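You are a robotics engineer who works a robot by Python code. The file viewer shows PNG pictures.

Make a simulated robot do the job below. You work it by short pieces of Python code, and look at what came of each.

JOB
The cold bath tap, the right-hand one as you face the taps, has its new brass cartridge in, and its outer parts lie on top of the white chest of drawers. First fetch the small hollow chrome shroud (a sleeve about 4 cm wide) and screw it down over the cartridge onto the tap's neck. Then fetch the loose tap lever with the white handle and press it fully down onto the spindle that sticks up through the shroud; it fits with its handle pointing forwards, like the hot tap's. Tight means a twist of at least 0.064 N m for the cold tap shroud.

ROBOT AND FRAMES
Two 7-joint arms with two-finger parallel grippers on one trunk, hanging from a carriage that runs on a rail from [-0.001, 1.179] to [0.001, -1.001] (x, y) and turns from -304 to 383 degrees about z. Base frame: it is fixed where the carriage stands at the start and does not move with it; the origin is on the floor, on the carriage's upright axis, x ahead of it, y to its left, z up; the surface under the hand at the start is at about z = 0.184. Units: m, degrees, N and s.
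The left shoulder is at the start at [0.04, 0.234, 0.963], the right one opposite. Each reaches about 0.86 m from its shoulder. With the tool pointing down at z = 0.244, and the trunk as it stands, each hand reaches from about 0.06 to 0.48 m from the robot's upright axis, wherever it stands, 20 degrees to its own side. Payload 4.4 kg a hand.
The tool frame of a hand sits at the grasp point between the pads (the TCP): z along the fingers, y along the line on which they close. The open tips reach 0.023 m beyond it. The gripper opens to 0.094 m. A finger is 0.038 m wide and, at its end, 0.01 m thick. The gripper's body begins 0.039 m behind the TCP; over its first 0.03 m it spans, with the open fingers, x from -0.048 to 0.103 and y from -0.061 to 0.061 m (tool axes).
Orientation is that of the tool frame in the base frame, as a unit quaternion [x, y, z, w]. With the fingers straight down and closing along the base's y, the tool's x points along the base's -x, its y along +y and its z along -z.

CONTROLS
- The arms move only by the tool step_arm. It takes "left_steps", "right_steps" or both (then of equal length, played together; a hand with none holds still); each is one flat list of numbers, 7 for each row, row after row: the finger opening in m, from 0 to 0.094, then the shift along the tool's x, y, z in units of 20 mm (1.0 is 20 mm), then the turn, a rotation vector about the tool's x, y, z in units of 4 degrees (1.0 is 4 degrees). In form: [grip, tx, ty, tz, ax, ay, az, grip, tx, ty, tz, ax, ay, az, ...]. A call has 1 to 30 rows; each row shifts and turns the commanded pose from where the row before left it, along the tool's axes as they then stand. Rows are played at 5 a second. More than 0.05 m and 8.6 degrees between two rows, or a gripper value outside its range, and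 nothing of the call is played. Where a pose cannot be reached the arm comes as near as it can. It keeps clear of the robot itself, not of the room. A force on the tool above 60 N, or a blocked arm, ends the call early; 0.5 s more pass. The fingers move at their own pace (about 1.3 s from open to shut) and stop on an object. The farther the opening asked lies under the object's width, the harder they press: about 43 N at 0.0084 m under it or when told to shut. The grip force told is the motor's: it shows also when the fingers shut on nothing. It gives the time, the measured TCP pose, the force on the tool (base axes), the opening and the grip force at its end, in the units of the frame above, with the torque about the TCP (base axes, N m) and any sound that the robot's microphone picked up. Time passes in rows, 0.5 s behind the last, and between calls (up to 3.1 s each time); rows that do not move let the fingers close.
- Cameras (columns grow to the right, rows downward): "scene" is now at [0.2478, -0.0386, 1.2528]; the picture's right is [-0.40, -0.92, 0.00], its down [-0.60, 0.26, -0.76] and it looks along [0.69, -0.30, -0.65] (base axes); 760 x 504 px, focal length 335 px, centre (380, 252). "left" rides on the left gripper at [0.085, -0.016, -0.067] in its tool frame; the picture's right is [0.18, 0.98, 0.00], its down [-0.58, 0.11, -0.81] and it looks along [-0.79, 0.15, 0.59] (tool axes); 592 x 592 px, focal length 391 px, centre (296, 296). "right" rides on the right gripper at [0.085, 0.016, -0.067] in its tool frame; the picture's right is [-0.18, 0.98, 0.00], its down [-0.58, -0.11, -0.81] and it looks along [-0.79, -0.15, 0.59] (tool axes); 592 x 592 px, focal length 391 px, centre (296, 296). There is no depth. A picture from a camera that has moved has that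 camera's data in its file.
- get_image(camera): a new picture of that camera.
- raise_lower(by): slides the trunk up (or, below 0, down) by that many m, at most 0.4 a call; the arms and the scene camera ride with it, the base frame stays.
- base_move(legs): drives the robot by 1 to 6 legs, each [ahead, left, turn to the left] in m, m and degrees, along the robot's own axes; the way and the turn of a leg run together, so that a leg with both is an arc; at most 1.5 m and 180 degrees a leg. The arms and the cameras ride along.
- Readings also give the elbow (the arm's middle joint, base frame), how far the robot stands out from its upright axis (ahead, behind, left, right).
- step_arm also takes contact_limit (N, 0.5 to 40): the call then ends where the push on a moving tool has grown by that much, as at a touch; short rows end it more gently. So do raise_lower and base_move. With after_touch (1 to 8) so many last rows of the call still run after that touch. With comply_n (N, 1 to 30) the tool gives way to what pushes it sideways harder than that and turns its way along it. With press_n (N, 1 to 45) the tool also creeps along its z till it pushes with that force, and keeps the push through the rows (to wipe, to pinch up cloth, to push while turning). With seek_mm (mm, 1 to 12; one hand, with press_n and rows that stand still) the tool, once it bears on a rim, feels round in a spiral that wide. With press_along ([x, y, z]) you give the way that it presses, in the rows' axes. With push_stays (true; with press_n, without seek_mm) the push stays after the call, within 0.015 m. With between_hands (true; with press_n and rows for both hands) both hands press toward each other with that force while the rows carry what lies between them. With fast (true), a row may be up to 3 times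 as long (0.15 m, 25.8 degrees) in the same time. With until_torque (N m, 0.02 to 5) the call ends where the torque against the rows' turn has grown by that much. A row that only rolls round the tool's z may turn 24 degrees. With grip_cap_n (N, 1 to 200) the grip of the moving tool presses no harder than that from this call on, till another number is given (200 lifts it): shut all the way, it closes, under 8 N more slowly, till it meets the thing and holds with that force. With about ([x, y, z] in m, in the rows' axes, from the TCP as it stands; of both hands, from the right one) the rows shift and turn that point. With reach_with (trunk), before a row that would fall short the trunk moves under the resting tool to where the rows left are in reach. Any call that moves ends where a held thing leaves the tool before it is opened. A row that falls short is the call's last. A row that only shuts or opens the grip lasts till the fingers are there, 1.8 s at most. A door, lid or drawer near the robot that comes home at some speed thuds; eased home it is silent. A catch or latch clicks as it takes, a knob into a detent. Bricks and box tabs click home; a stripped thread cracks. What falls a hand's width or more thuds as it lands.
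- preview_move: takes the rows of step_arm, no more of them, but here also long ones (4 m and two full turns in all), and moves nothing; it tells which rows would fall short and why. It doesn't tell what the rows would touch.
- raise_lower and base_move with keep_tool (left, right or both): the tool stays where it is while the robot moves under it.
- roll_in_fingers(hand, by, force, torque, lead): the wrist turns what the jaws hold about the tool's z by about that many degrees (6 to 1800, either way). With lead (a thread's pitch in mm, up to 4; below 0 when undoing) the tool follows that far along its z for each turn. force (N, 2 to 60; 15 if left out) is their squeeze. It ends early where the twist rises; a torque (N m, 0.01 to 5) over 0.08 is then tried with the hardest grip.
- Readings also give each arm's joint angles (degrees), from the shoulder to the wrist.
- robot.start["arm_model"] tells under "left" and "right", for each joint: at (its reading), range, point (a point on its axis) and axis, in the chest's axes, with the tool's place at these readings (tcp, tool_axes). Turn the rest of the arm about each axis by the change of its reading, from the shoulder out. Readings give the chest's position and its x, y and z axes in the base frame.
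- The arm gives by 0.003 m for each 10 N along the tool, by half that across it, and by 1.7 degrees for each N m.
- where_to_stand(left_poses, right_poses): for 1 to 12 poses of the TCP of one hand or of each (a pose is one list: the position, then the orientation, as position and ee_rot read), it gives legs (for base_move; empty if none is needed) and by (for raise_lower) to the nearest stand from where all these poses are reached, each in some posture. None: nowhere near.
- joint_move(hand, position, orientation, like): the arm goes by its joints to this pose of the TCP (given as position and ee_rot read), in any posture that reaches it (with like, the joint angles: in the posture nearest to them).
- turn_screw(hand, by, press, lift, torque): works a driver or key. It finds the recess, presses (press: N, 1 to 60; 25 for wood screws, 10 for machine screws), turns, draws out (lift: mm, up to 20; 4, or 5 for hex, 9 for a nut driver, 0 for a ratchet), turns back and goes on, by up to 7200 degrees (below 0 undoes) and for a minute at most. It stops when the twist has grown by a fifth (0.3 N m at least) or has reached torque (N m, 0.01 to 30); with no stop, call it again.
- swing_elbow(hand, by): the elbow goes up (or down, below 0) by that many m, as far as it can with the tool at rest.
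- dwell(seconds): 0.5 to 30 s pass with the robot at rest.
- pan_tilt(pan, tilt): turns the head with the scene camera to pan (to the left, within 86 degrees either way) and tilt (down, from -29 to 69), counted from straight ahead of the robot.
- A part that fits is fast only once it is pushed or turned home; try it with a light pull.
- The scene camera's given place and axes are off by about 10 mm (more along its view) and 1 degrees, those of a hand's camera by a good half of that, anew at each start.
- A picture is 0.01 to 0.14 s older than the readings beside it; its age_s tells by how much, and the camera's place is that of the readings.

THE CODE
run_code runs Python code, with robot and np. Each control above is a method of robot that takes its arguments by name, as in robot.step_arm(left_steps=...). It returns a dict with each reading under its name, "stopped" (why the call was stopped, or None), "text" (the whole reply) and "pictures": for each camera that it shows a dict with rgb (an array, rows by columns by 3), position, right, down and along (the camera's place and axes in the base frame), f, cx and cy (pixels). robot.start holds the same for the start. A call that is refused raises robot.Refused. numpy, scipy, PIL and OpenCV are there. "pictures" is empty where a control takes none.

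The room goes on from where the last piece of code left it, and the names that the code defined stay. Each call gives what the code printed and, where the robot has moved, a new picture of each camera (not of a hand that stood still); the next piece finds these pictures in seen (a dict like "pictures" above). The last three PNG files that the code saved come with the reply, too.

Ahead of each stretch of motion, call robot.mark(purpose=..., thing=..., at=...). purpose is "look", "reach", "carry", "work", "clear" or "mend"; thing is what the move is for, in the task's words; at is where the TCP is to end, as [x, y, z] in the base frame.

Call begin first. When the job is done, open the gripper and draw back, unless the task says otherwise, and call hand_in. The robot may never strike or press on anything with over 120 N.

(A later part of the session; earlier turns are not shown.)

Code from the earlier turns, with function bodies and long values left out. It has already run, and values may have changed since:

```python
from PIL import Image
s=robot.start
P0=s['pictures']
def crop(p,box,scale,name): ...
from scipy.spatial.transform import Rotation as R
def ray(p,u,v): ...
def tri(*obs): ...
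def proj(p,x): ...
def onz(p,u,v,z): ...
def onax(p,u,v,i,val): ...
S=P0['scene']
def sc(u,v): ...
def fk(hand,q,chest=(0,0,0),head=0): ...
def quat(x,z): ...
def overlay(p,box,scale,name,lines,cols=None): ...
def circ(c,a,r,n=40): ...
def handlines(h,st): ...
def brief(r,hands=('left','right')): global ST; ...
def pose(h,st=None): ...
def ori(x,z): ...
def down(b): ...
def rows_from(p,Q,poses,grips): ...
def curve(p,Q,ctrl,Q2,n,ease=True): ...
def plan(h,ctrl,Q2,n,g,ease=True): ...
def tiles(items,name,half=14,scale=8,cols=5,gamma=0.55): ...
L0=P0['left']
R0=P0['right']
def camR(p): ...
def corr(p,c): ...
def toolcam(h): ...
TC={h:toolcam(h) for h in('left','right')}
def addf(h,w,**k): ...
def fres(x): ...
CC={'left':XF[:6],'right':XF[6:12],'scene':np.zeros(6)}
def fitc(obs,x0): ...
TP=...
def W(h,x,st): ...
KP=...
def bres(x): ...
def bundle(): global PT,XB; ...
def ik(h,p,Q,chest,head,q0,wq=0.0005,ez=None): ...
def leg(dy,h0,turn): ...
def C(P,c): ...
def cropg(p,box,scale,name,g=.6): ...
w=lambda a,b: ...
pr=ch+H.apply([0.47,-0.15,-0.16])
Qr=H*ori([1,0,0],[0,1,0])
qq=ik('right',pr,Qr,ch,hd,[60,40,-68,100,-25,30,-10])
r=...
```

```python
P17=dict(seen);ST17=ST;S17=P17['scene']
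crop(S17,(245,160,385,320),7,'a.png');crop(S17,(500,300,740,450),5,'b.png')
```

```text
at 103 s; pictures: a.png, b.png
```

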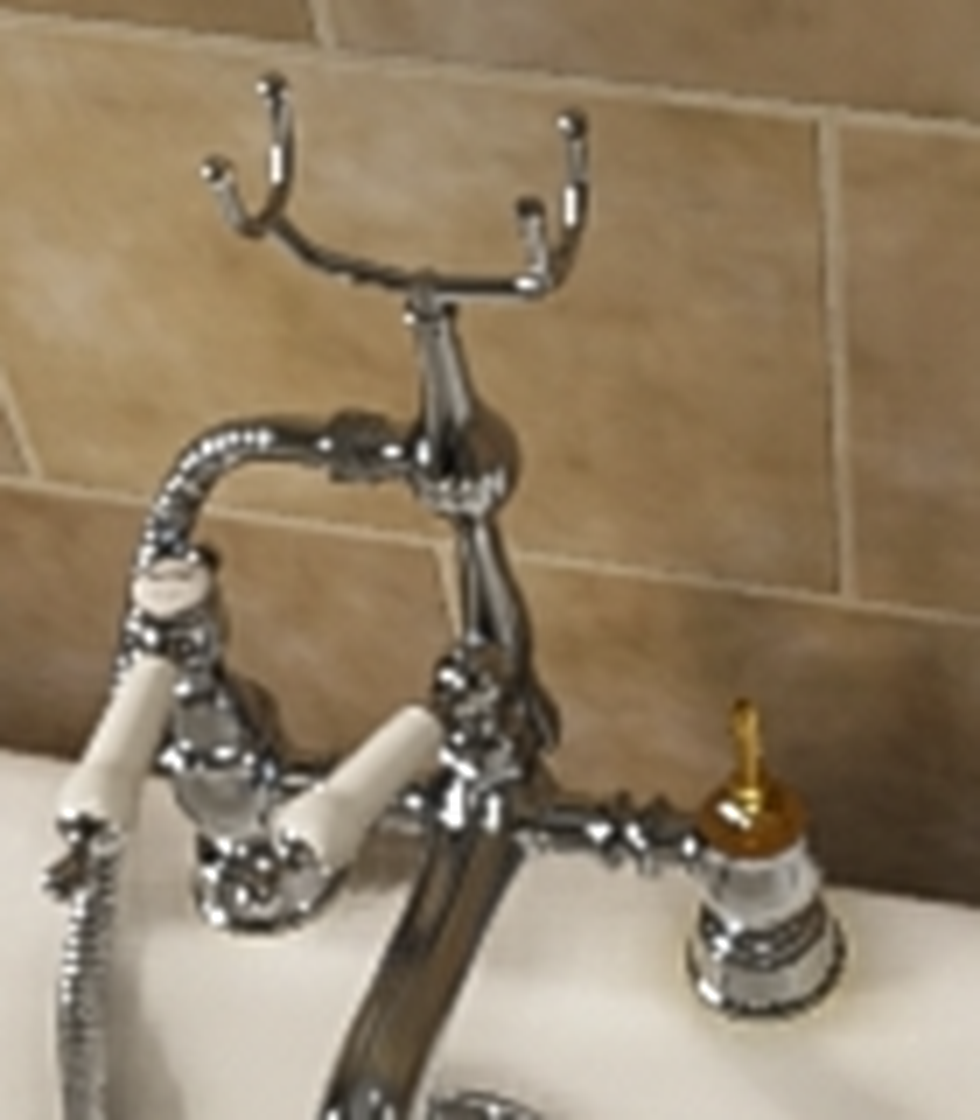

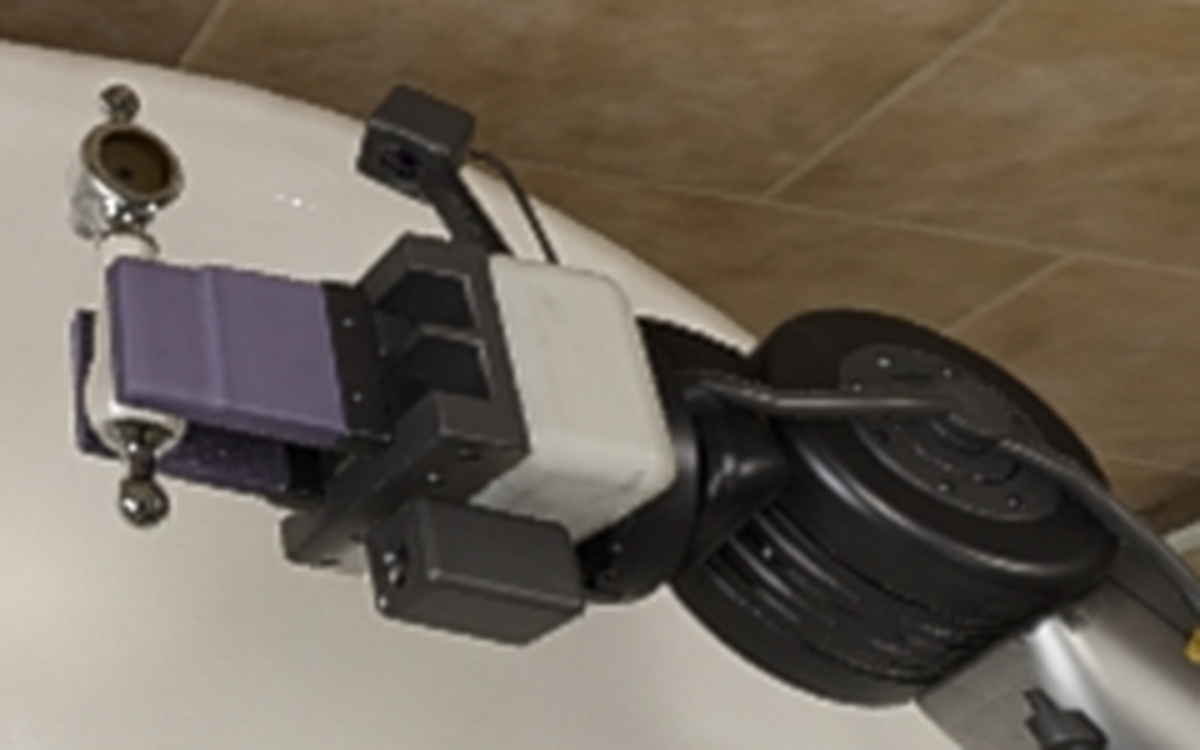

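```python
s7=lambda u,v:(245+u/7,160+v/7)
for n,a,b in[('pRb',(396,92),(571,124)),('pRf',(437,147),(530,208)),('pLb',(183,141),(272,86)),('pLf',(217,200),(215,170)),('ball',(320,374),(463,458)),('fork',(318,245),(425,285)),('hotcap',(140,556),(172,587)),('flange',(535,540),(752,820)),('hotfin',(248,768),(66,875)),('divfin',(349,722),(250,880))]:
    TP[n]=[('scene',S,*sc(*a)),('scene',S17,*s7(*b))]
TP['spindle'].append(('scene',S17,*s7(742,706)))
TP['flange'].append(('right',R0,409.5,265.8))
TP['hotfin'].append(('left',L0,36,79));del TP['hottip']
TP['divfin'].append(('left',P17['left'],53,346))
KP+=[(S17,W('right',[.0183,-.0113-.0133,.0007],ST17),543.2,353.6),(S17,W('right',[-.0183,-.0113-.0133,.0007],ST17),546,383.5)]
bundle()
Sc=C(P0,'scene');S17c=C(P17,'scene')
print('shelf bracket',tri((Sc,472,167),(S17c,464,171)),'post',tri((Sc,501,199),(S17c,449,218)))
# hand as boxes/cylinders in the tool frame
def sdbox(P,lo,hi):
    d=np.maximum(np.array(lo)-P,P-np.array(hi));return np.linalg.norm(np.maximum(d,0),axis=1)+np.minimum(d.max(1),0)
def sdcyl(P,c,a,r_,hl):
    v=P-c;t=v@a;d=np.c_[np.linalg.norm(v-np.outer(t,a),axis=1)-r_,abs(t)-hl];return np.linalg.norm(np.maximum(d,0),axis=1)+np.minimum(d.max(1),0)
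def seg(a,b,r_,n=8): return [np.r_[np.array(a)*(1-t)+np.array(b)*t,r_] for t in np.linspace(0,1,n)]
def obstacles():
    m=(PT['pRb']+PT['pRf'])/2-[0,0,.03];O=[]
    for k in('pRb','pRf'): O+=seg(PT[k],PT[k]-[0,0,.02],.004)+seg(PT[k]-[0,0,.02],m,.003)
    O+=seg(m,m*.7+PT['fork']*.3-[0,0,.008],.003)+seg(m*.7+PT['fork']*.3-[0,0,.008],PT['fork'],.003)+seg(PT['fork'],PT['ball']-[0,0,.12],.008,16)+[np.r_[PT['ball'],.017]]
    O+=seg(PT['divfin'],PT['divfin']+[.1,0,0],.012)
    return np.array(O)
def clear(h,p,Q,w=.05,q0=None):
    O=obstacles();Pt=Q.inv().apply(O[:,:3]-p);sy=-1 if h=='left' else 1
    d=dict(body=sdbox(Pt,[-.027,-.05,-.093],[.027,.05,-.039]),back=sdbox(Pt,[-.048,-.02,-.085],[-.027,.02,-.045]),fing=sdbox(Pt,[-.019,-w/2-.014,-.045],[.019,w/2+.014,.023]),
           cam=sdbox(Pt,[.03,sy*.016-.018,-.1],[.105,sy*.016+.018,-.05]),neck=sdcyl(Pt,np.array([0,0,-.12]),np.array([0,0,1.]),.035,.03))
    if q0 is not None:
        _,_,pts,axs=fk(h,q0,ST['chest position'],ST['robot x, y, heading'][2]);d['wrist']=sdcyl(O[:,:3],p+Q.apply([0,0,-.162]),axs[5],.035,.036)
    return {k:int(round((v-O[:,3]).min()*1000)) for k,v in d.items()}
SP=PT['spindle']
for z in(0.765,0.73,0.70):
    for b in(130,160,180,200,220,240,270,300):
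        p=np.array([SP[0],SP[1],z]);q=ik('left',p,down(b),ST['chest position'],-1.5,[80,15,-90,48,85,-83,54])
        print(z,b,clear('left',p,down(b),q0=q[0]),q[1],q[0][6])
```

```text
left [-0.0032 -0.0007  0.0128] [-0.1059 -0.1303 -0.0996]
right [ 0.0032  0.0017 -0.0077] [ 0.2108 -0.2899 -0.0638]
scene [-0.0003 -0.0012  0.0016] [ 0.1834 -0.0137 -0.589 ]
shroud [-0.5015  1.2083  0.8524] [[0.1, -0.2], [1.0, 0.0], [-0.9, -0.2], [0.9, -0.3], [-1.6, -0.1]]
ring [-0.4516  1.0451  0.8243] [[-0.5, 0.1], [1.5, -0.2], [0.4, -0.8], [0.8, -1.8], [-1.7, 0.9], [0.5, -0.5], [-2.0, 1.0], [0.9, 0.1]]
dtip [-0.4522  1.1201  0.8321] [[0.6, -0.3], [1.1, 0.1], [-0.4, 0.1]]
stem [-0.4793  1.0769  0.8333] [[-0.1, -0.0], [1.6, -0.1], [-0.3, -1.0], [-0.3, -2.1], [-0.6, 0.2]]
cart [-0.2714  1.1632  0.8239] [[0.3, 0.4], [0.9, 0.4], [0.6, -1.3], [0.5, 1.1]]
corner [-0.1332  1.4379  0.8181] [[0.2, -2.8], [0.6, -0.8], [-0.0, 0.2]]
spindle [ 0.692  -0.3008  0.7317] [[-0.2, 0.5], [-0.4, 1.4], [0.0, 0.2]]
screw [-0.5989  1.1097  0.8215] [[0.2, -0.3], [0.2, -0.2]]
finial [-0.4675  0.9806  0.8306] [[-0.8, -0.5], [0.1, -0.2], [-1.5, 0.5], [0.8, 0.1]]
pRb [ 0.7402 -0.252   0.9026] [[0.0, 0.1], [0.0, -0.1]]
pRf [ 0.7035 -0.2523  0.9017] [[-0.1, -0.2], [-0.0, 0.2]]
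pLb [ 0.741  -0.168   0.9023] [[0.0, 0.1], [0.0, -0.1]]
pLf [ 0.7024 -0.168   0.9023] [[0.0, 0.0], [0.0, -0.0]]
ball [ 0.7221 -0.2109  0.789 ] [[-0.1, -0.4], [-0.0, 0.5]]
fork [ 0.7199 -0.2111  0.8569] [[-0.1, -0.2], [-0.0, 0.2]]
hotcap [ 0.6913 -0.1221  0.7481] [[0.0, 0.0], [0.0, -0.0]]
flange [ 0.6912 -0.3009  0.6773] [[-0.1, 0.5], [-0.1, 0.0], [-0.5, 1.2]]
hotfin [ 0.5906 -0.1308  0.7347] [[-0.1, 0.4], [-0.0, 0.4], [-0.4, 1.1]]
divfin [ 0.6074 -0.1761  0.7179] [[-0.2, -0.2], [0.5, 1.6], [0.4, 1.1]]
shelf bracket (array([ 0.7966, -0.4998,  0.9141]), [0.0008, 0.0008]) post (array([ 0.6702, -0.4805,  0.9073]), [0.0017, 0.0017])
0.765 130 {'body': 8, 'back': 58, 'fing': 35, 'cam': 38, 'neck': 11, 'wrist': 6} 0.0 -15.0
0.765 160 {'body': 11, 'back': 42, 'fing': 39, 'cam': 52, 'neck': 11, 'wrist': 6} 0.0 15.0
0.765 180 {'body': 6, 'back': 33, 'fing': 35, 'cam': 61, 'neck': 11, 'wrist': 6} 0.0 35.0
0.765 200 {'body': 18, 'back': 23, 'fing': 36, 'cam': 68, 'neck': 11, 'wrist': 6} 0.0 55.0
0.765 220 {'body': 23, 'back': 15, 'fing': 46, 'cam': 73, 'neck': 11, 'wrist': 6} 0.0 75.0
0.765 240 {'body': 28, 'back': 18, 'fing': 57, 'cam': 76, 'neck': 11, 'wrist': 6} 0.0 95.0
0.765 270 {'body': 23, 'back': 16, 'fing': 54, 'cam': 76, 'neck': 11, 'wrist': 7} 0.0 125.0
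0.765 300 {'body': 7, 'back': 31, 'fing': 37, 'cam': 56, 'neck': 11, 'wrist': 6} 0.0 155.0
0.73 130 {'body': 21, 'back': 77, 'fing': 37, 'cam': 60, 'neck': 11, 'wrist': 6} 0.0 -15.0
0.73 160 {'body': 28, 'back': 63, 'fing': 41, 'cam': 70, 'neck': 11, 'wrist': 6} 0.0 15.0
0.73 180 {'body': 23, 'back': 53, 'fing': 37, 'cam': 77, 'neck': 11, 'wrist': 6} 0.0 35.0
0.73 200 {'body': 23, 'back': 38, 'fing': 38, 'cam': 83, 'neck': 11, 'wrist': 6} 0.0 55.0
0.73 220 {'body': 37, 'back': 27, 'fing': 47, 'cam': 87, 'neck': 11, 'wrist': 6} 0.0 74.0
0.73 240 {'body': 49, 'back': 28, 'fing': 58, 'cam': 90, 'neck': 11, 'wrist': 6} 0.0 94.0
0.73 270 {'body': 46, 'back': 26, 'fing': 55, 'cam': 86, 'neck': 11, 'wrist': 6} 0.0 124.0
0.73 300 {'body': 25, 'back': 36, 'fing': 39, 'cam': 70, 'neck': 11, 'wrist': 6} 0.0 154.0
0.7 130 {'body': 21, 'back': 81, 'fing': 44, 'cam': 42, 'neck': 28, 'wrist': 7} 0.0 -17.0
0.7 160 {'body': 28, 'back': 64, 'fing': 47, 'cam': 80, 'neck': 28, 'wrist': 7} 0.0 13.0
0.7 180 {'body': 23, 'back': 53, 'fing': 44, 'cam': 90, 'neck': 28, 'wrist': 7} 0.0 33.0
0.7 200 {'body': 23, 'back': 38, 'fing': 45, 'cam': 98, 'neck': 28, 'wrist': 7} 0.0 53.0
0.7 220 {'body': 37, 'back': 27, 'fing': 54, 'cam': 104, 'neck': 28, 'wrist': 7} 0.0 73.0
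0.7 240 {'body': 49, 'back': 28, 'fing': 65, 'cam': 107, 'neck': 28, 'wrist': 7} 0.0 93.0
0.7 270 {'body': 46, 'back': 26, 'fing': 63, 'cam': 103, 'neck': 28, 'wrist': 7} 0.0 123.0
0.7 300 {'body': 25, 'back': 36, 'fing': 46, 'cam': 83, 'neck': 28, 'wrist': 7} 0.0 153.0
at 103 s; pictures: none, as the robot has not moved
```

```python
def along_line(p,u,v,c,a):
    o,d=ray(p,u,v);M=np.eye(3)-np.outer(d,d);t=-(a@M@(c-o))/(a@M@a);return t,np.linalg.norm(M@(c+t*a-o))
for h,st,pic,uv in[('right',ST17,S17c,(689,383)),('left',s,Sc,(167,242)),('right',s,Sc,(612.5,231))]:
    tcp,T,pts,axs=fk(h,st[h+'_joint angles'],st['chest position'],st['robot x, y, heading'][2]);print(h,along_line(pic,*uv,W(h,[0,0,-.162],st),axs[5]))
rows=plan('left',[[0.42,-0.29,0.81],[0.53,-0.31,0.775],[0.62,-0.31,0.768]],down(265),20,0.0)
pv=robot.preview_move(left_steps=rows)['text'];print(pv)
if pv.startswith('every'):
    robot.mark(purpose='carry',thing='chrome shroud',at=[0.692,-0.301,0.70])
    r=robot.step_arm(left_steps=rows);brief(r,('left',))
```

```text
right (np.float64(0.03955133582370661), np.float64(0.001539558338421539))
left (np.float64(0.03960773360920503), np.float64(0.0005412950325251478))
right (np.float64(-0.03610850415789225), np.float64(0.0016788315100176598))
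every row is in reach
stopped: None t 107.3 robot [0.0003, -0.458, -1.5] chest [0.0, -0.4594, 0.9922]
left position=[0.6203, -0.3091, 0.7663] ee_rot=[-0.675, 0.737, 0.0, 0.001] force=[0.0, 0.3, -0.8] wrist_torque=[0.01, -0.04, -0.04] gripper_width=0.039 grasp_force=25.0 joint angles=[80.7, 29.1, -85.0, 78.1, 81.8, -88.8, 135.1] elbow=[0.3911, -0.0798, 0.9398]
  * left joints allow a turn about the tool's z of [300.0, -40.0]
at 107 s; pictures: scene, left
```

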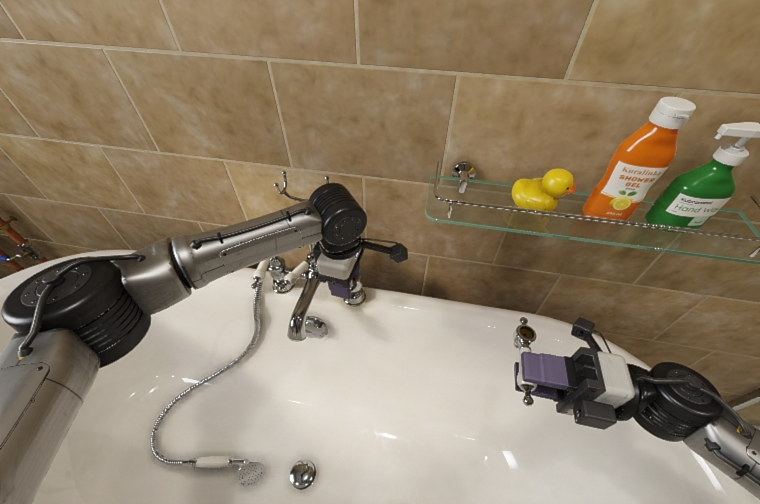

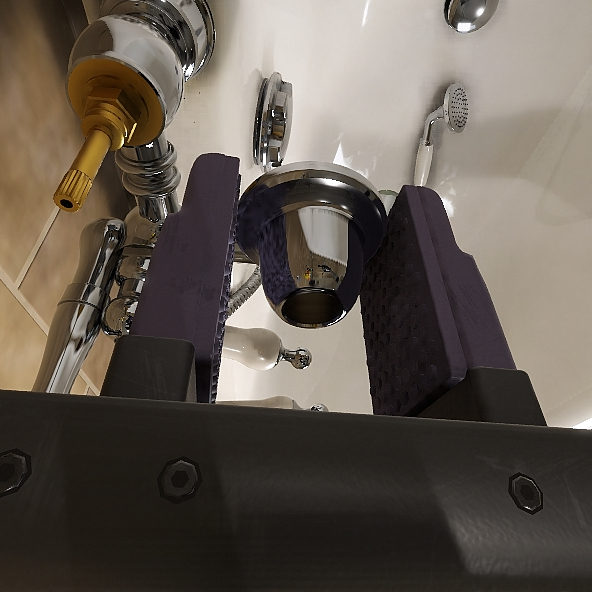

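```python
P18=dict(seen);ST18=ST;L18=P18['left']
TP['spindle'].append(('left',L18,66.3,203.3));TP['flange'].append(('left',L18,115.5,102));TP['divfin'].append(('left',L18,301,359))
import io,contextlib
with contextlib.redirect_stdout(io.StringIO()) as f_: bundle()
print('\n'.join(l for l in f_.getvalue().split('\n') if l.split(' ')[0] in('left','right','scene','spindle','flange','divfin','pRf')))
L18c=C(P18,'left');SP=PT['spindle']
overlay(L18c,(40,30,200,230),5,'a.png',[circ(SP,[0,0,1],.0038),circ([SP[0],SP[1],.677],[0,0,1],.019),[SP,[SP[0],SP[1],.677]]])
TL=corr(TC['left'],CC['left']);TL['rgb']=L18['rgb']
for z in(-.004,-.005,-.006,-.007): print(z,onax(TL,311.5,308,2,z))
overlay(TL,(225,145,405,340),5,'b.png',[circ([0,0,z],[0,0,1],r_) for z,r_ in [(.023,.0205),(.0195,.0205),(-.0055,.0075)]])
```

```text
left [-0.0032 -0.0009  0.0128] [-0.225  -0.1159 -0.1136]
right [ 0.0032  0.0013 -0.0077] [ 0.0808 -0.2735 -0.0495]
scene [-0.0008 -0.0008  0.0011] [ 0.279   0.0092 -0.6354]
spindle [ 0.6925 -0.3005  0.734 ] [[-0.3, 0.0], [0.2, 2.8], [-0.0, -0.4], [0.5, -0.5]]
pRf [ 0.7035 -0.252   0.9025] [[-0.0, -0.2], [-0.0, 0.2]]
flange [ 0.6936 -0.3008  0.6766] [[-0.6, 0.4], [0.2, -0.3], [-0.7, 1.5], [0.4, -0.1]]
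divfin [ 0.6087 -0.1758  0.7181] [[-0.6, -0.5], [0.7, 1.3], [0.4, 1.6], [0.6, -0.4]]
-0.004 [-0.0015  0.0007 -0.004 ]
-0.005 [-0.0001  0.0003 -0.005 ]
-0.006 [ 0.0013 -0.     -0.006 ]
-0.007 [ 0.0028 -0.0004 -0.007 ]
at 107 s; pictures: a.png, b.png
```

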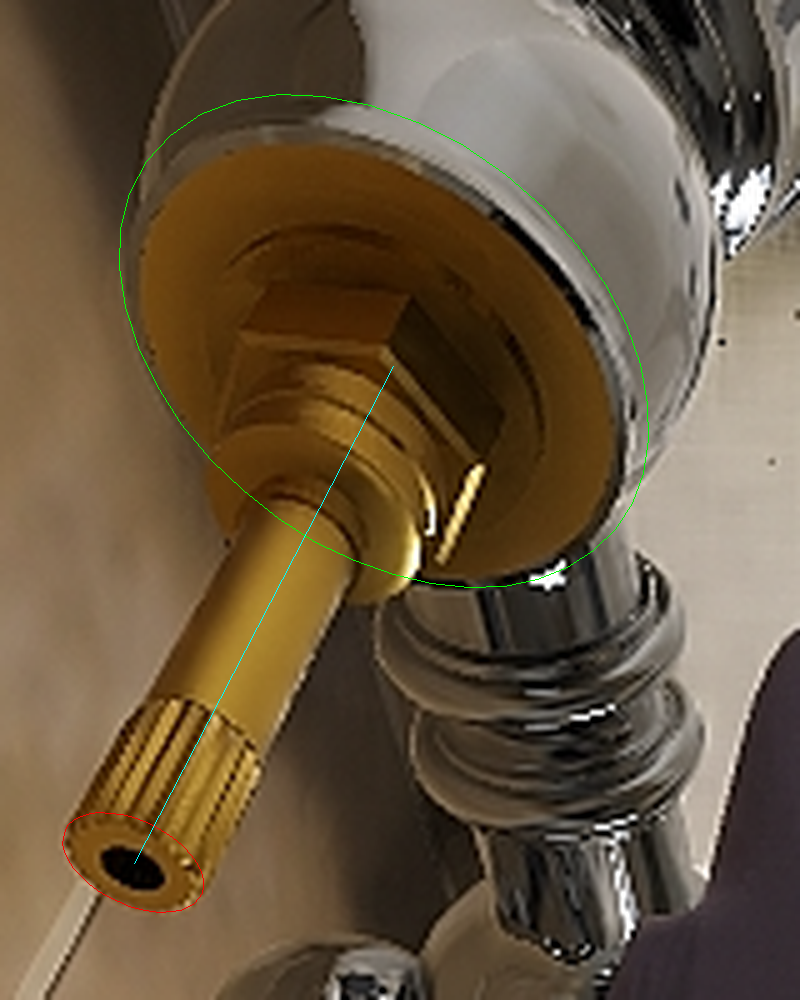

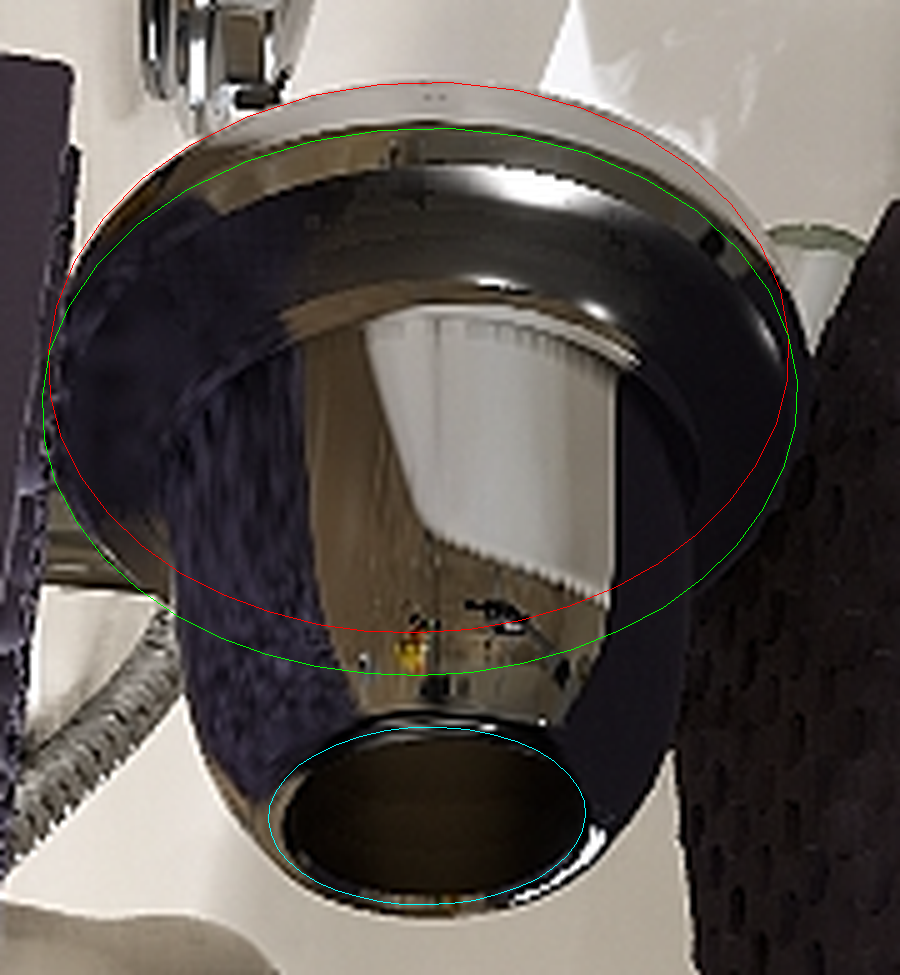

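```python
AX=np.array([0.693,-0.3005])
def lean(a): return R.from_rotvec([np.radians(a),0,0])   # top toward -y
p,Q=pose('left')
ps=curve(p,Q,[[0.66,-0.31,0.767],[AX[0],AX[1],0.767],[AX[0],AX[1],0.762]],lean(2.5)*down(265),8)
ps+=curve(*ps[-1],[[AX[0],AX[1]-0.0003,0.723]],lean(1.2)*down(265),6)
rows=rows_from(p,Q,ps,[0]*len(ps))
pv=robot.preview_move(left_steps=rows+[0,0,0,1.3,0,0,0])['text'];print(pv, ps[7][1].apply([0,0,-1]))
if pv.startswith('every'):
    robot.mark(purpose='carry',thing='chrome shroud',at=[0.693,-0.3005,0.703])
    r=robot.step_arm(left_steps=rows,contact_limit=3);brief(r,('left',))
```

```text
every row is in reach [ 0.     -0.0436  0.999 ]
stopped: None t 112.3 robot [0.0003, -0.458, -1.5] chest [-0.0002, -0.4593, 0.9921]
left position=[0.6935, -0.2983, 0.7222] ee_rot=[-0.676, 0.737, 0.008, 0.007] force=[-0.6, -0.7, -1.7] wrist_torque=[-0.01, 0.0, -0.01] gripper_width=0.039 grasp_force=24.8 joint angles=[78.9, 18.1, -85.8, 50.5, 80.4, -84.5, 118.9] elbow=[0.4093, -0.1498, 0.9258]
  * left joints allow a turn about the tool's z of [290.0, -50.0]
at 112 s; pictures: scene, left
```

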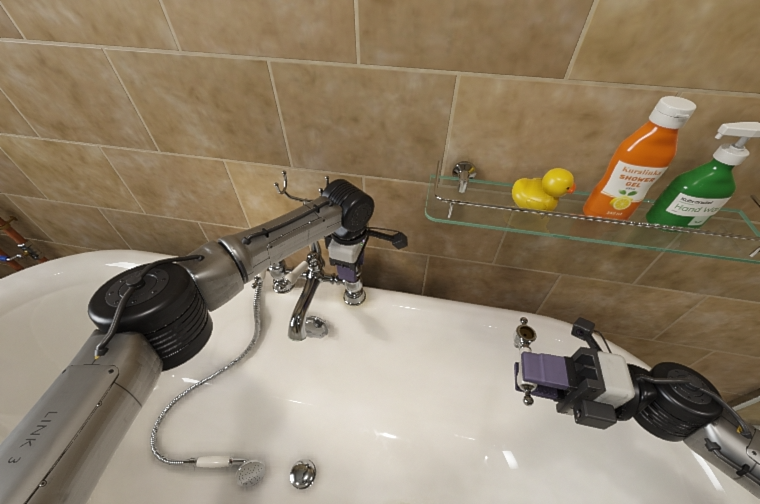

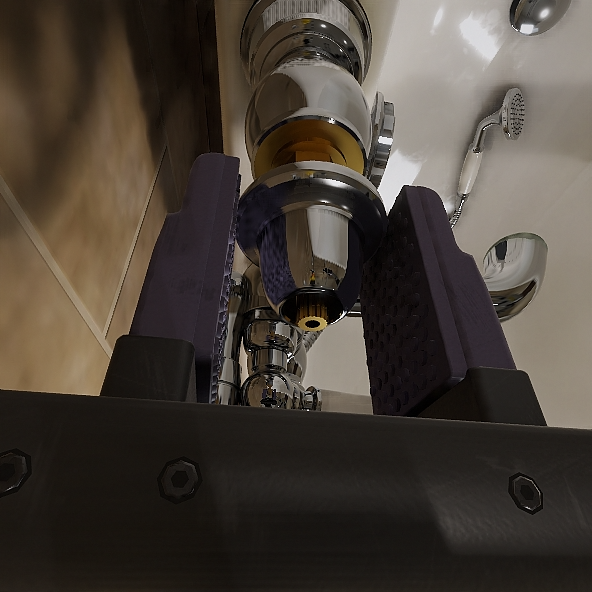

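```python
P19=dict(seen);ST19=ST;L19c=C(P19,'left')
t,e=tri((L18c,66.3,203.3),(L19c,312.6,324));print(t,e)
n18=[(40+u/5,30+v/5) for u,v in[(135,300),(165,180),(260,128),(400,140),(520,210),(600,310),(630,430),(590,535),(520,578),(170,420)]]
n19=[(251,163),(258,141),(278,123),(308,115),(338,121),(358,138),(367,161)]
x,e=fitc([(L18c,n18),(L19c,n19)],[.693,-.3,.677,.018]);print(x,e)
q=dict(L19c);q['rgb']=(255*(np.asarray(q['rgb'])/255.)**.6).astype(np.uint8)
overlay(q,(220,90,410,345),4,'a.png',[circ(t,[0,0,1],.0038),circ(x[:3],[0,0,1],x[3])])
crop(P19['scene'],(290,160,420,290),7,'b.png')
```

```text
[ 0.6925 -0.3007  0.7343] [0.0001, 0.0001]
[ 0.6925 -0.3004  0.6787  0.0177] [-0.13 -0.02  0.07  0.57  0.81  0.62  0.03 -0.34 -0.25  0.78 -0.02 -0.13
 -0.33 -0.46 -0.46 -0.57 -0.19]
at 112 s; pictures: a.png, b.png
```

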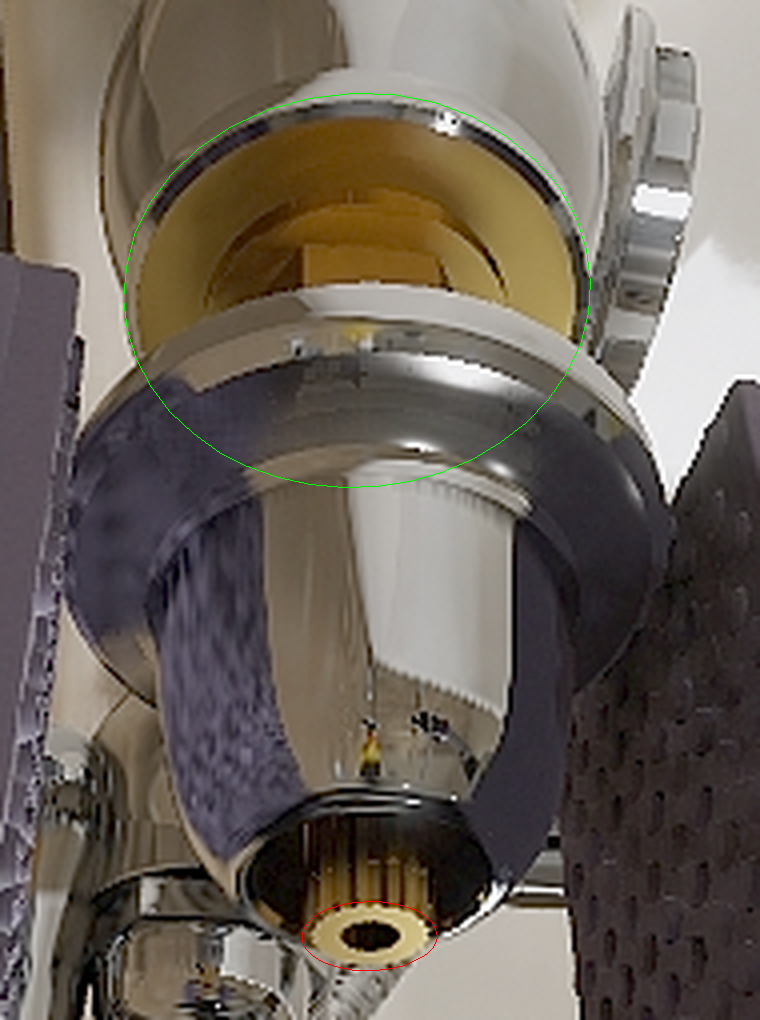

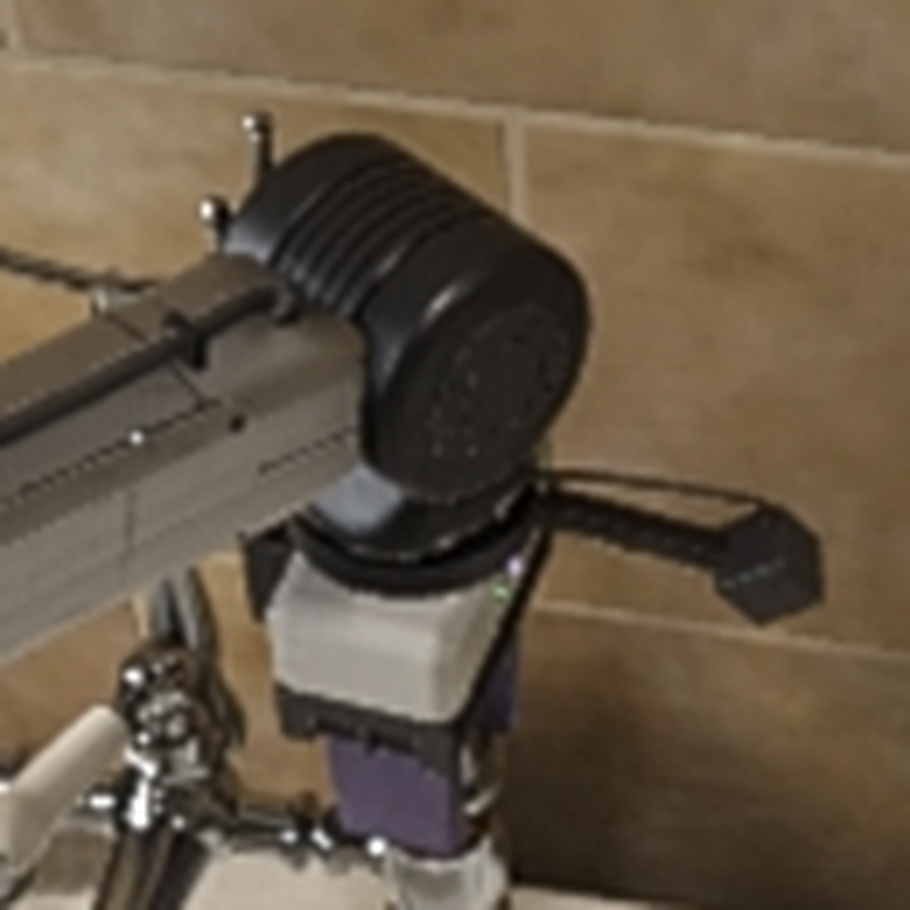

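```python
AX=np.array([0.6925,-0.3006])
p,Q=pose('left')
ps=[(np.array([AX[0],AX[1]-0.0002,z]),lean(0.7)*down(265)) for z in(0.719,0.715,0.711,0.709,0.707,0.7055,0.704,0.703,0.702,0.701,0.700,0.699,0.698,0.697)]
robot.mark(purpose='carry',thing='chrome shroud',at=[0.6925,-0.3006,0.702])
r=robot.step_arm(left_steps=rows_from(p,Q,ps,[0]*len(ps)),contact_limit=3.5);brief(r,('left',))
```

```text
stopped: stopped in row 7 (left hand): the force on the tool changed by as much as was asked; the commanded pose now lies on the row's line, as far along as the tool got t 114.2 robot [0.0003, -0.458, -1.5] chest [0.0, -0.4593, 0.992]
left position=[0.6924, -0.2999, 0.7072] ee_rot=[-0.675, 0.738, 0.004, 0.006] force=[0.7, 1.3, 0.5] wrist_torque=[-0.02, -0.01, -0.01] gripper_width=0.039 grasp_force=24.8 joint angles=[77.5, 17.7, -85.5, 49.9, 79.8, -83.1, 118.6] elbow=[0.4055, -0.1525, 0.9153]
  * left joints allow a turn about the tool's z of [290.0, -50.0]
at 114 s; pictures: scene, left
```

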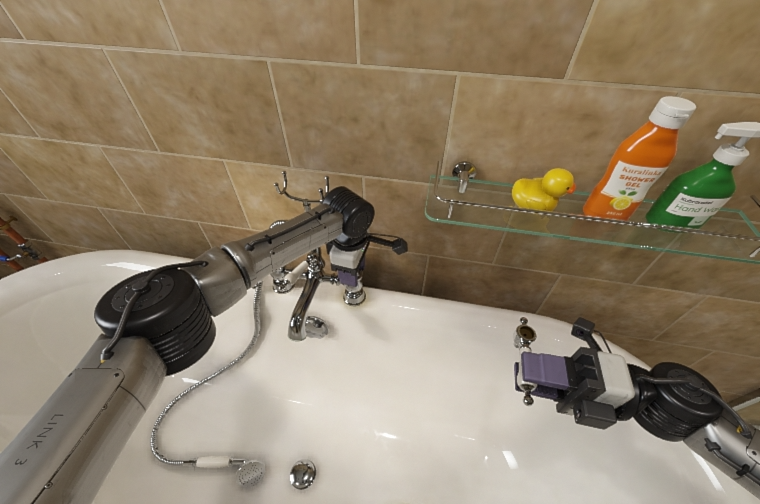

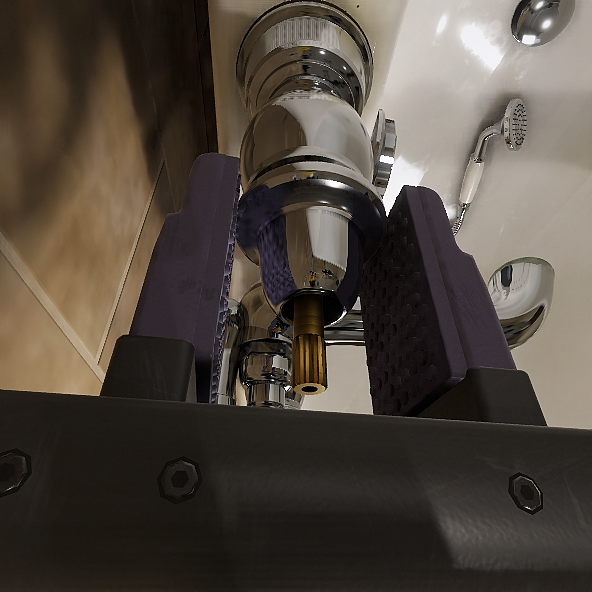

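```python
P20=dict(seen);ST20=ST;L20c=C(P20,'left')
print(tri((L18c,66.3,203.3),(L19c,312.6,324),(L20c,310,389)))
def gam(p,g=.55):
    q=dict(p);q['rgb']=(255*(np.asarray(p['rgb'])/255.)**g).astype(np.uint8);return q
TL['rgb']=L20c['rgb']
overlay(gam(TL),(220,130,410,400),4,'a.png',[circ([0,0,z],[0,0,1],r_) for z,r_ in [(.023,.0205),(.0195,.0205),(-.0055,.0075)]])
Image.fromarray(np.hstack([gam(i)['rgb'][130:345,225:400] for i in (L19c,L20c)])).resize((1400,860),Image.LANCZOS).save('b.png')
r=robot.dwell(seconds=1);brief(r,('left',))
```

```text
(array([ 0.6919, -0.3012,  0.7343]), [0.0006, 0.0006, 0.0012])
stopped: None t 115.2 robot [0.0003, -0.458, -1.5] chest [0.0, -0.4594, 0.9921]
left position=[0.6924, -0.2999, 0.7072] ee_rot=[-0.675, 0.738, 0.004, 0.006] force=[0.3, -0.2, 0.3] wrist_torque=[0.02, 0.0, 0.01] gripper_width=0.039 grasp_force=24.5 joint angles=[77.5, 17.7, -85.5, 49.9, 79.8, -83.1, 118.6] elbow=[0.4055, -0.1525, 0.9153]
at 115 s; pictures: scene, a.png, b.png
```

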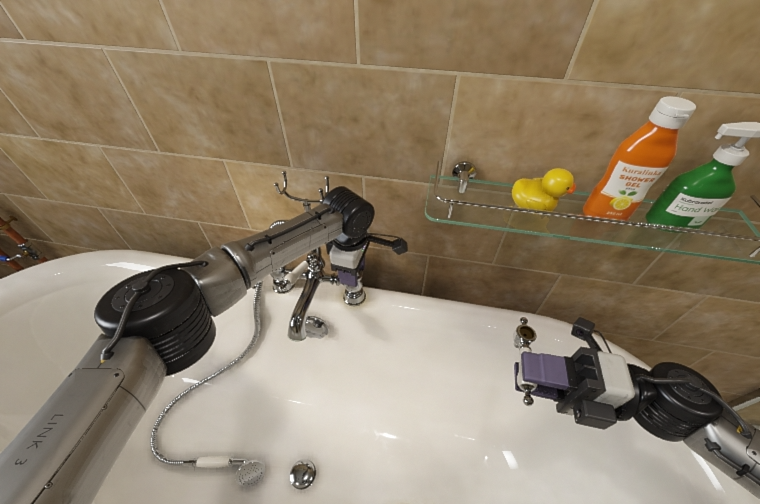

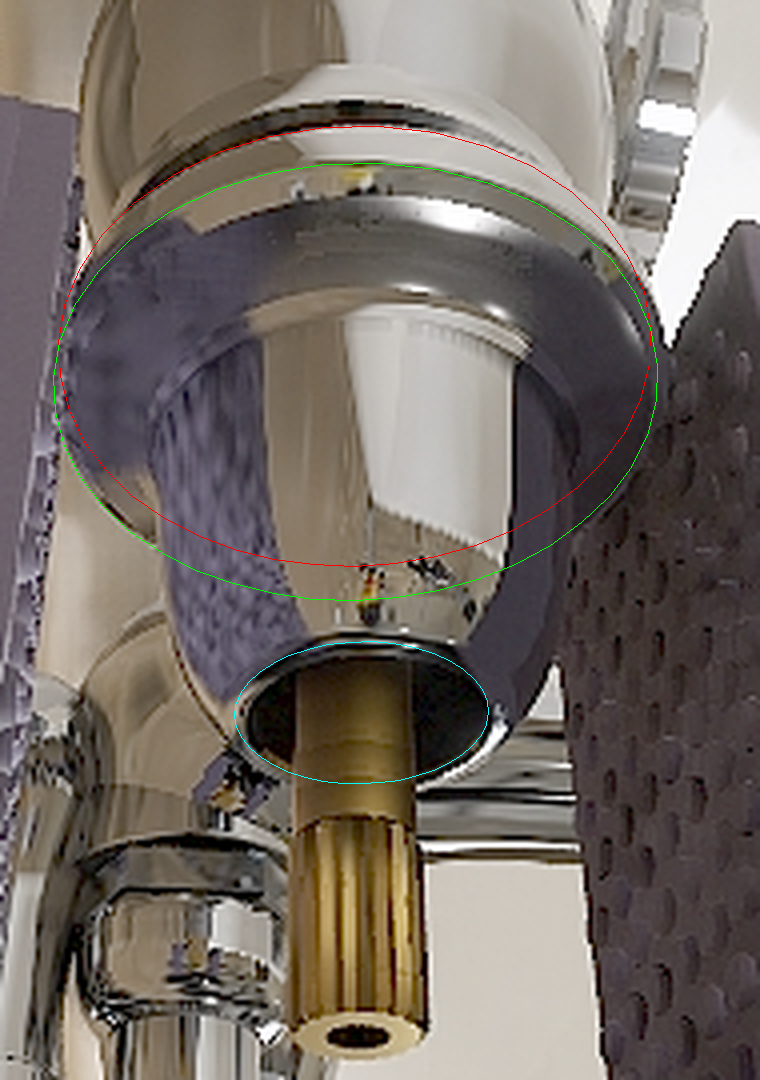

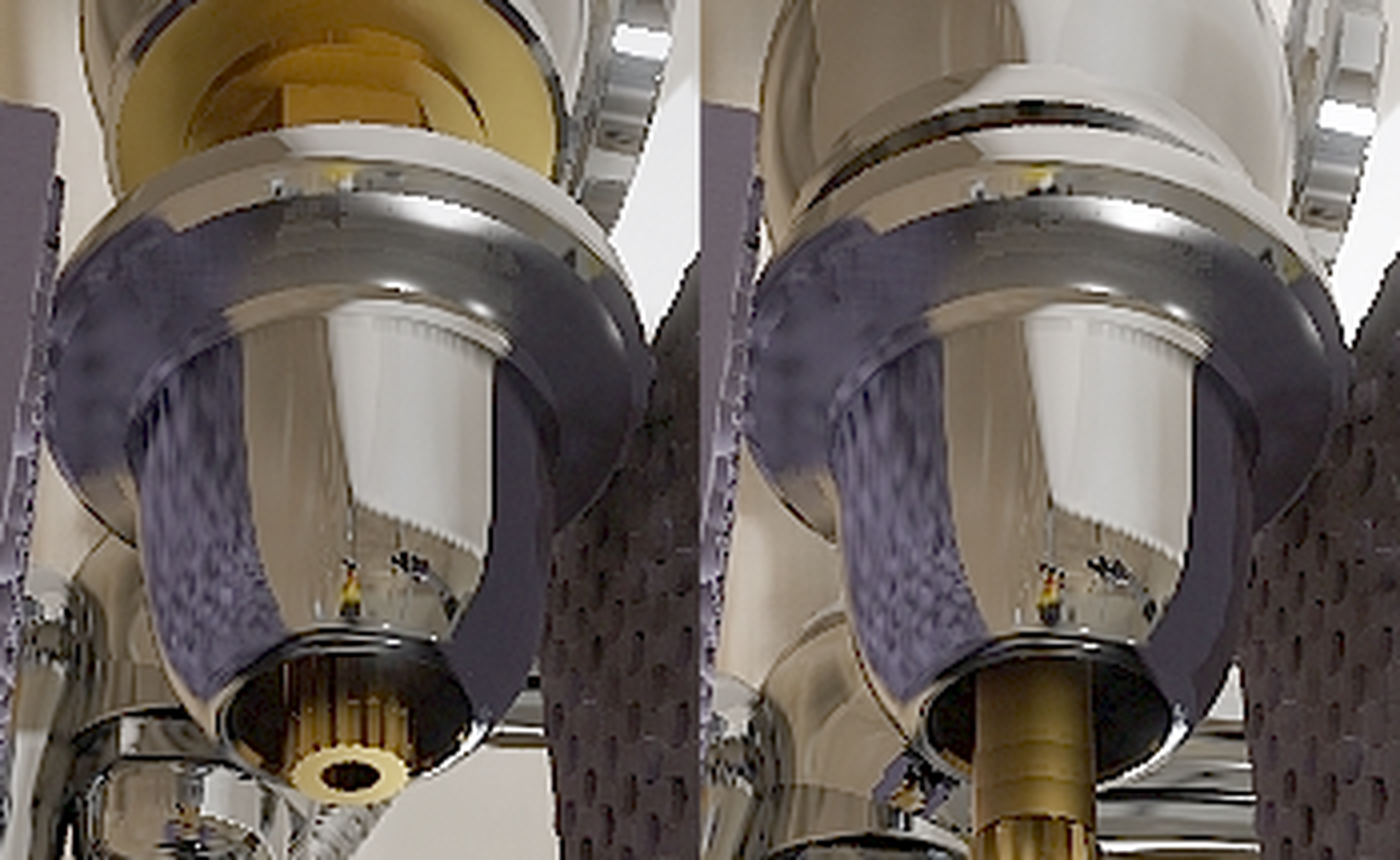

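```python
robot.mark(purpose='work',thing='chrome shroud',at=[0.693,-0.3003,0.706])
rows=[0,0.01,-0.035,0,0,0,0]+[0,0,0,0,0,0,1.5]+[0,0,0,0,0,0,3]*9+[0,0,0,0,0,0,1.5]
r=robot.step_arm(left_steps=rows,press_n=4,until_torque=0.15);brief(r,('left',))
```

```text
stopped: None t 118.0 robot [0.0003, -0.458, -1.5] chest [0.0002, -0.4592, 0.9921]
left position=[0.6926, -0.3012, 0.7071] ee_rot=[0.302, 0.953, 0.005, -0.001] force=[-0.4, 0.3, 3.0] wrist_torque=[-0.03, 0.0, 0.01] gripper_width=0.039 grasp_force=24.9 joint angles=[77.1, 17.5, -84.4, 49.3, 79.0, -83.4, -1.9] elbow=[0.4079, -0.1516, 0.914]
  * left joints allow a turn about the tool's z of [170.0, -170.0]
at 118 s; pictures: scene, left
```

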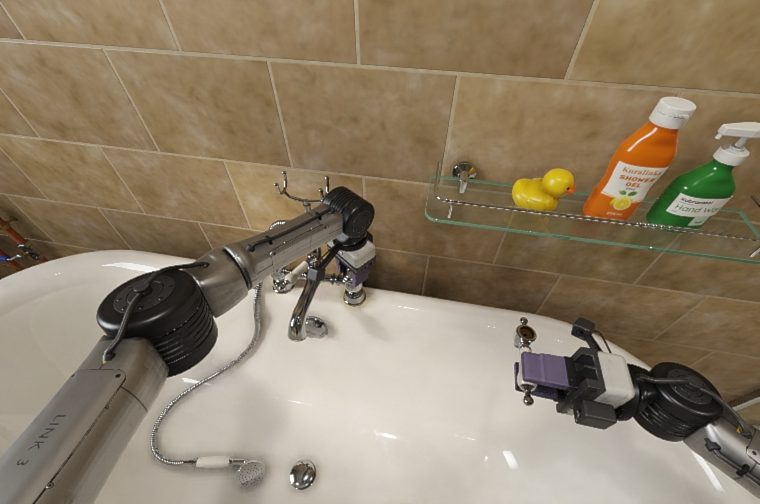

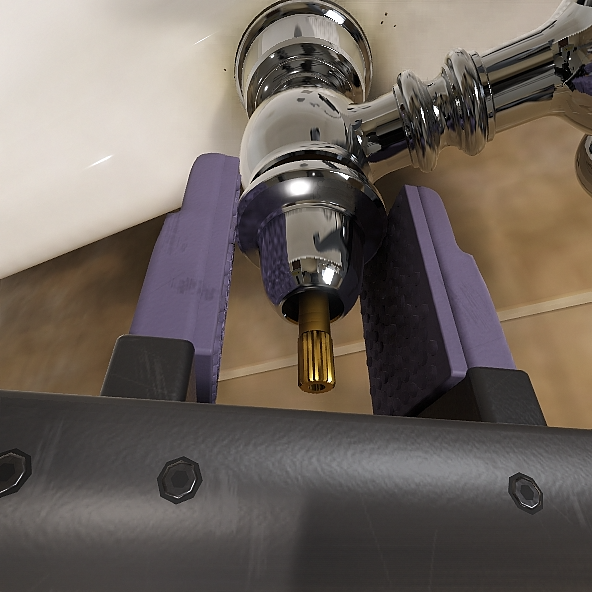

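```python
P21=dict(seen);ST21=ST;L21c=C(P21,'left')
Image.fromarray(np.hstack([gam(i)['rgb'][130:400,225:400] for i in (L20c,L21c)])).resize((1400,1080),Image.LANCZOS).save('b.png')
print(tri((L20c,310,389),(L21c,317.5,387)))
for z in(-.026,-.027,-.028): print(z,onax(TL,310,389,2,z),onax(TL,317.5,387,2,z))
for st in(ST20,ST21): print(pose('left',st)[1].apply([0,0,1]),W('left',[0,0,.023],st),W('left',[0,0,-.027],st))
```

```text
(array([ 0.6909, -0.2988,  0.7332]), [0.0006, 0.0006])
-0.026 [ 0.0013 -0.0008 -0.026 ] [ 0.0026  0.0005 -0.026 ]
-0.027 [ 0.0037 -0.0013 -0.027 ] [ 0.0049 -0.0001 -0.027 ]
-0.028 [ 0.006  -0.0018 -0.028 ] [ 0.0072 -0.0007 -0.028 ]
[ 0.0035  0.014  -0.9999] [ 0.6925 -0.2996  0.6842] [ 0.6923 -0.3003  0.7342]
[ 0.0011  0.0101 -0.9999] [ 0.6926 -0.301   0.6841] [ 0.6926 -0.3015  0.7341]
at 118 s; pictures: b.png
```

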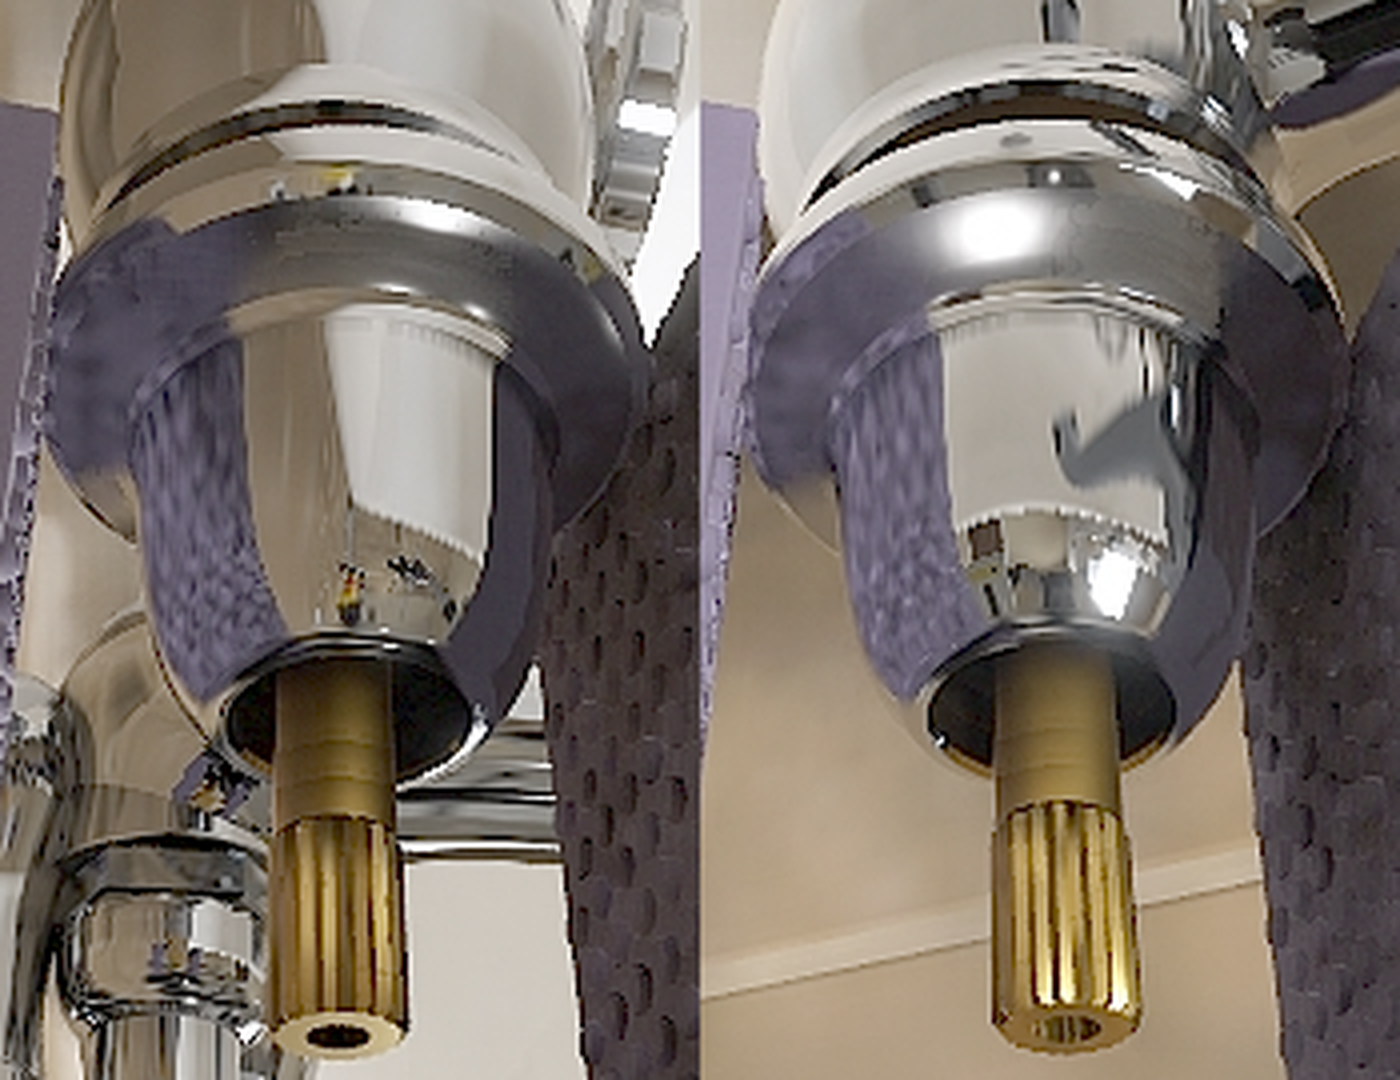

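```python
def bearing(h='left'):
    x=pose(h)[1].apply([1,0,0]);return np.degrees(np.arctan2(x[1],x[0]))%360
def back(b1,xy,dz=0,g=0.049):
    p,Q=pose('left');b0=bearing();n=int(np.ceil((b1-b0)/23))
    d=Q.inv().apply(np.r_[xy-p[:2],dz])/0.02 if xy is not None else np.array([0,0,-dz/0.02])
    rows=[g,0,0,0,0,0,0]
    if np.linalg.norm(d)>0.005: rows+=[g,*map(float,d),0,0,0]
    rows+=[g,0,0,0,0,0,float(-(b1-b0)/n/4)]*n+[g,0,0,0,0,0,0]+[0,0,0,0,0,0,0]
    return robot.step_arm(left_steps=rows,grip_cap_n=25)
def stroke(deg,tq=0.12,n=9,press=3):
    return robot.step_arm(left_steps=[0,0,0,0,0,0,deg/n/4]*n,press_n=press,until_torque=tq)
def pic(c='left'): return corr(robot.get_image(camera=c)['pictures'][c],CC[c])
robot.mark(purpose='work',thing='chrome shroud',at=[0.6925,-0.3003,0.704])
r=back(290,np.array([0.6923,-0.3004]),-0.0015);brief(r,('left',))
A1=pic()
if r['stopped'] is None and r['left_gripper_width']>0.037:
    r=stroke(145);brief(r,('left',))
A2=pic()
Image.fromarray(np.hstack([gam(i)['rgb'][130:420,225:400] for i in (L21c,A1,A2)])).resize((1575,870),Image.LANCZOS).save('b.png')
```

```text
stopped: None t 121.6 robot [0.0003, -0.458, -1.5] chest [0.0004, -0.4594, 0.992]
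left position=[0.6934, -0.3009, 0.7043] ee_rot=[0.821, -0.571, -0.003, -0.004] force=[3.1, 0.2, -0.5] wrist_torque=[0.04, -0.01, 0.01] gripper_width=0.0392 grasp_force=23.1 joint angles=[73.8, 17.0, -76.6, 49.2, 72.4, -86.6, 142.7] elbow=[0.4008, -0.157, 0.8949]
  * left joints allow a turn about the tool's z of [310.0, -30.0]
stopped: None t 123.9 robot [0.0003, -0.458, -1.5] chest [-0.0001, -0.4591, 0.992]
left position=[0.692, -0.299, 0.7033] ee_rot=[0.302, 0.953, 0.006, -0.004] force=[-2.2, 1.2, 3.4] wrist_torque=[0.01, 0.06, 0.0] gripper_width=0.0392 grasp_force=23.4 joint angles=[74.7, 17.1, -79.2, 49.2, 74.3, -85.6, -2.4] elbow=[0.4037, -0.1514, 0.9]
  * left joints allow a turn about the tool's z of [170.0, -180.0]
at 124 s; pictures: scene, left, b.png
```

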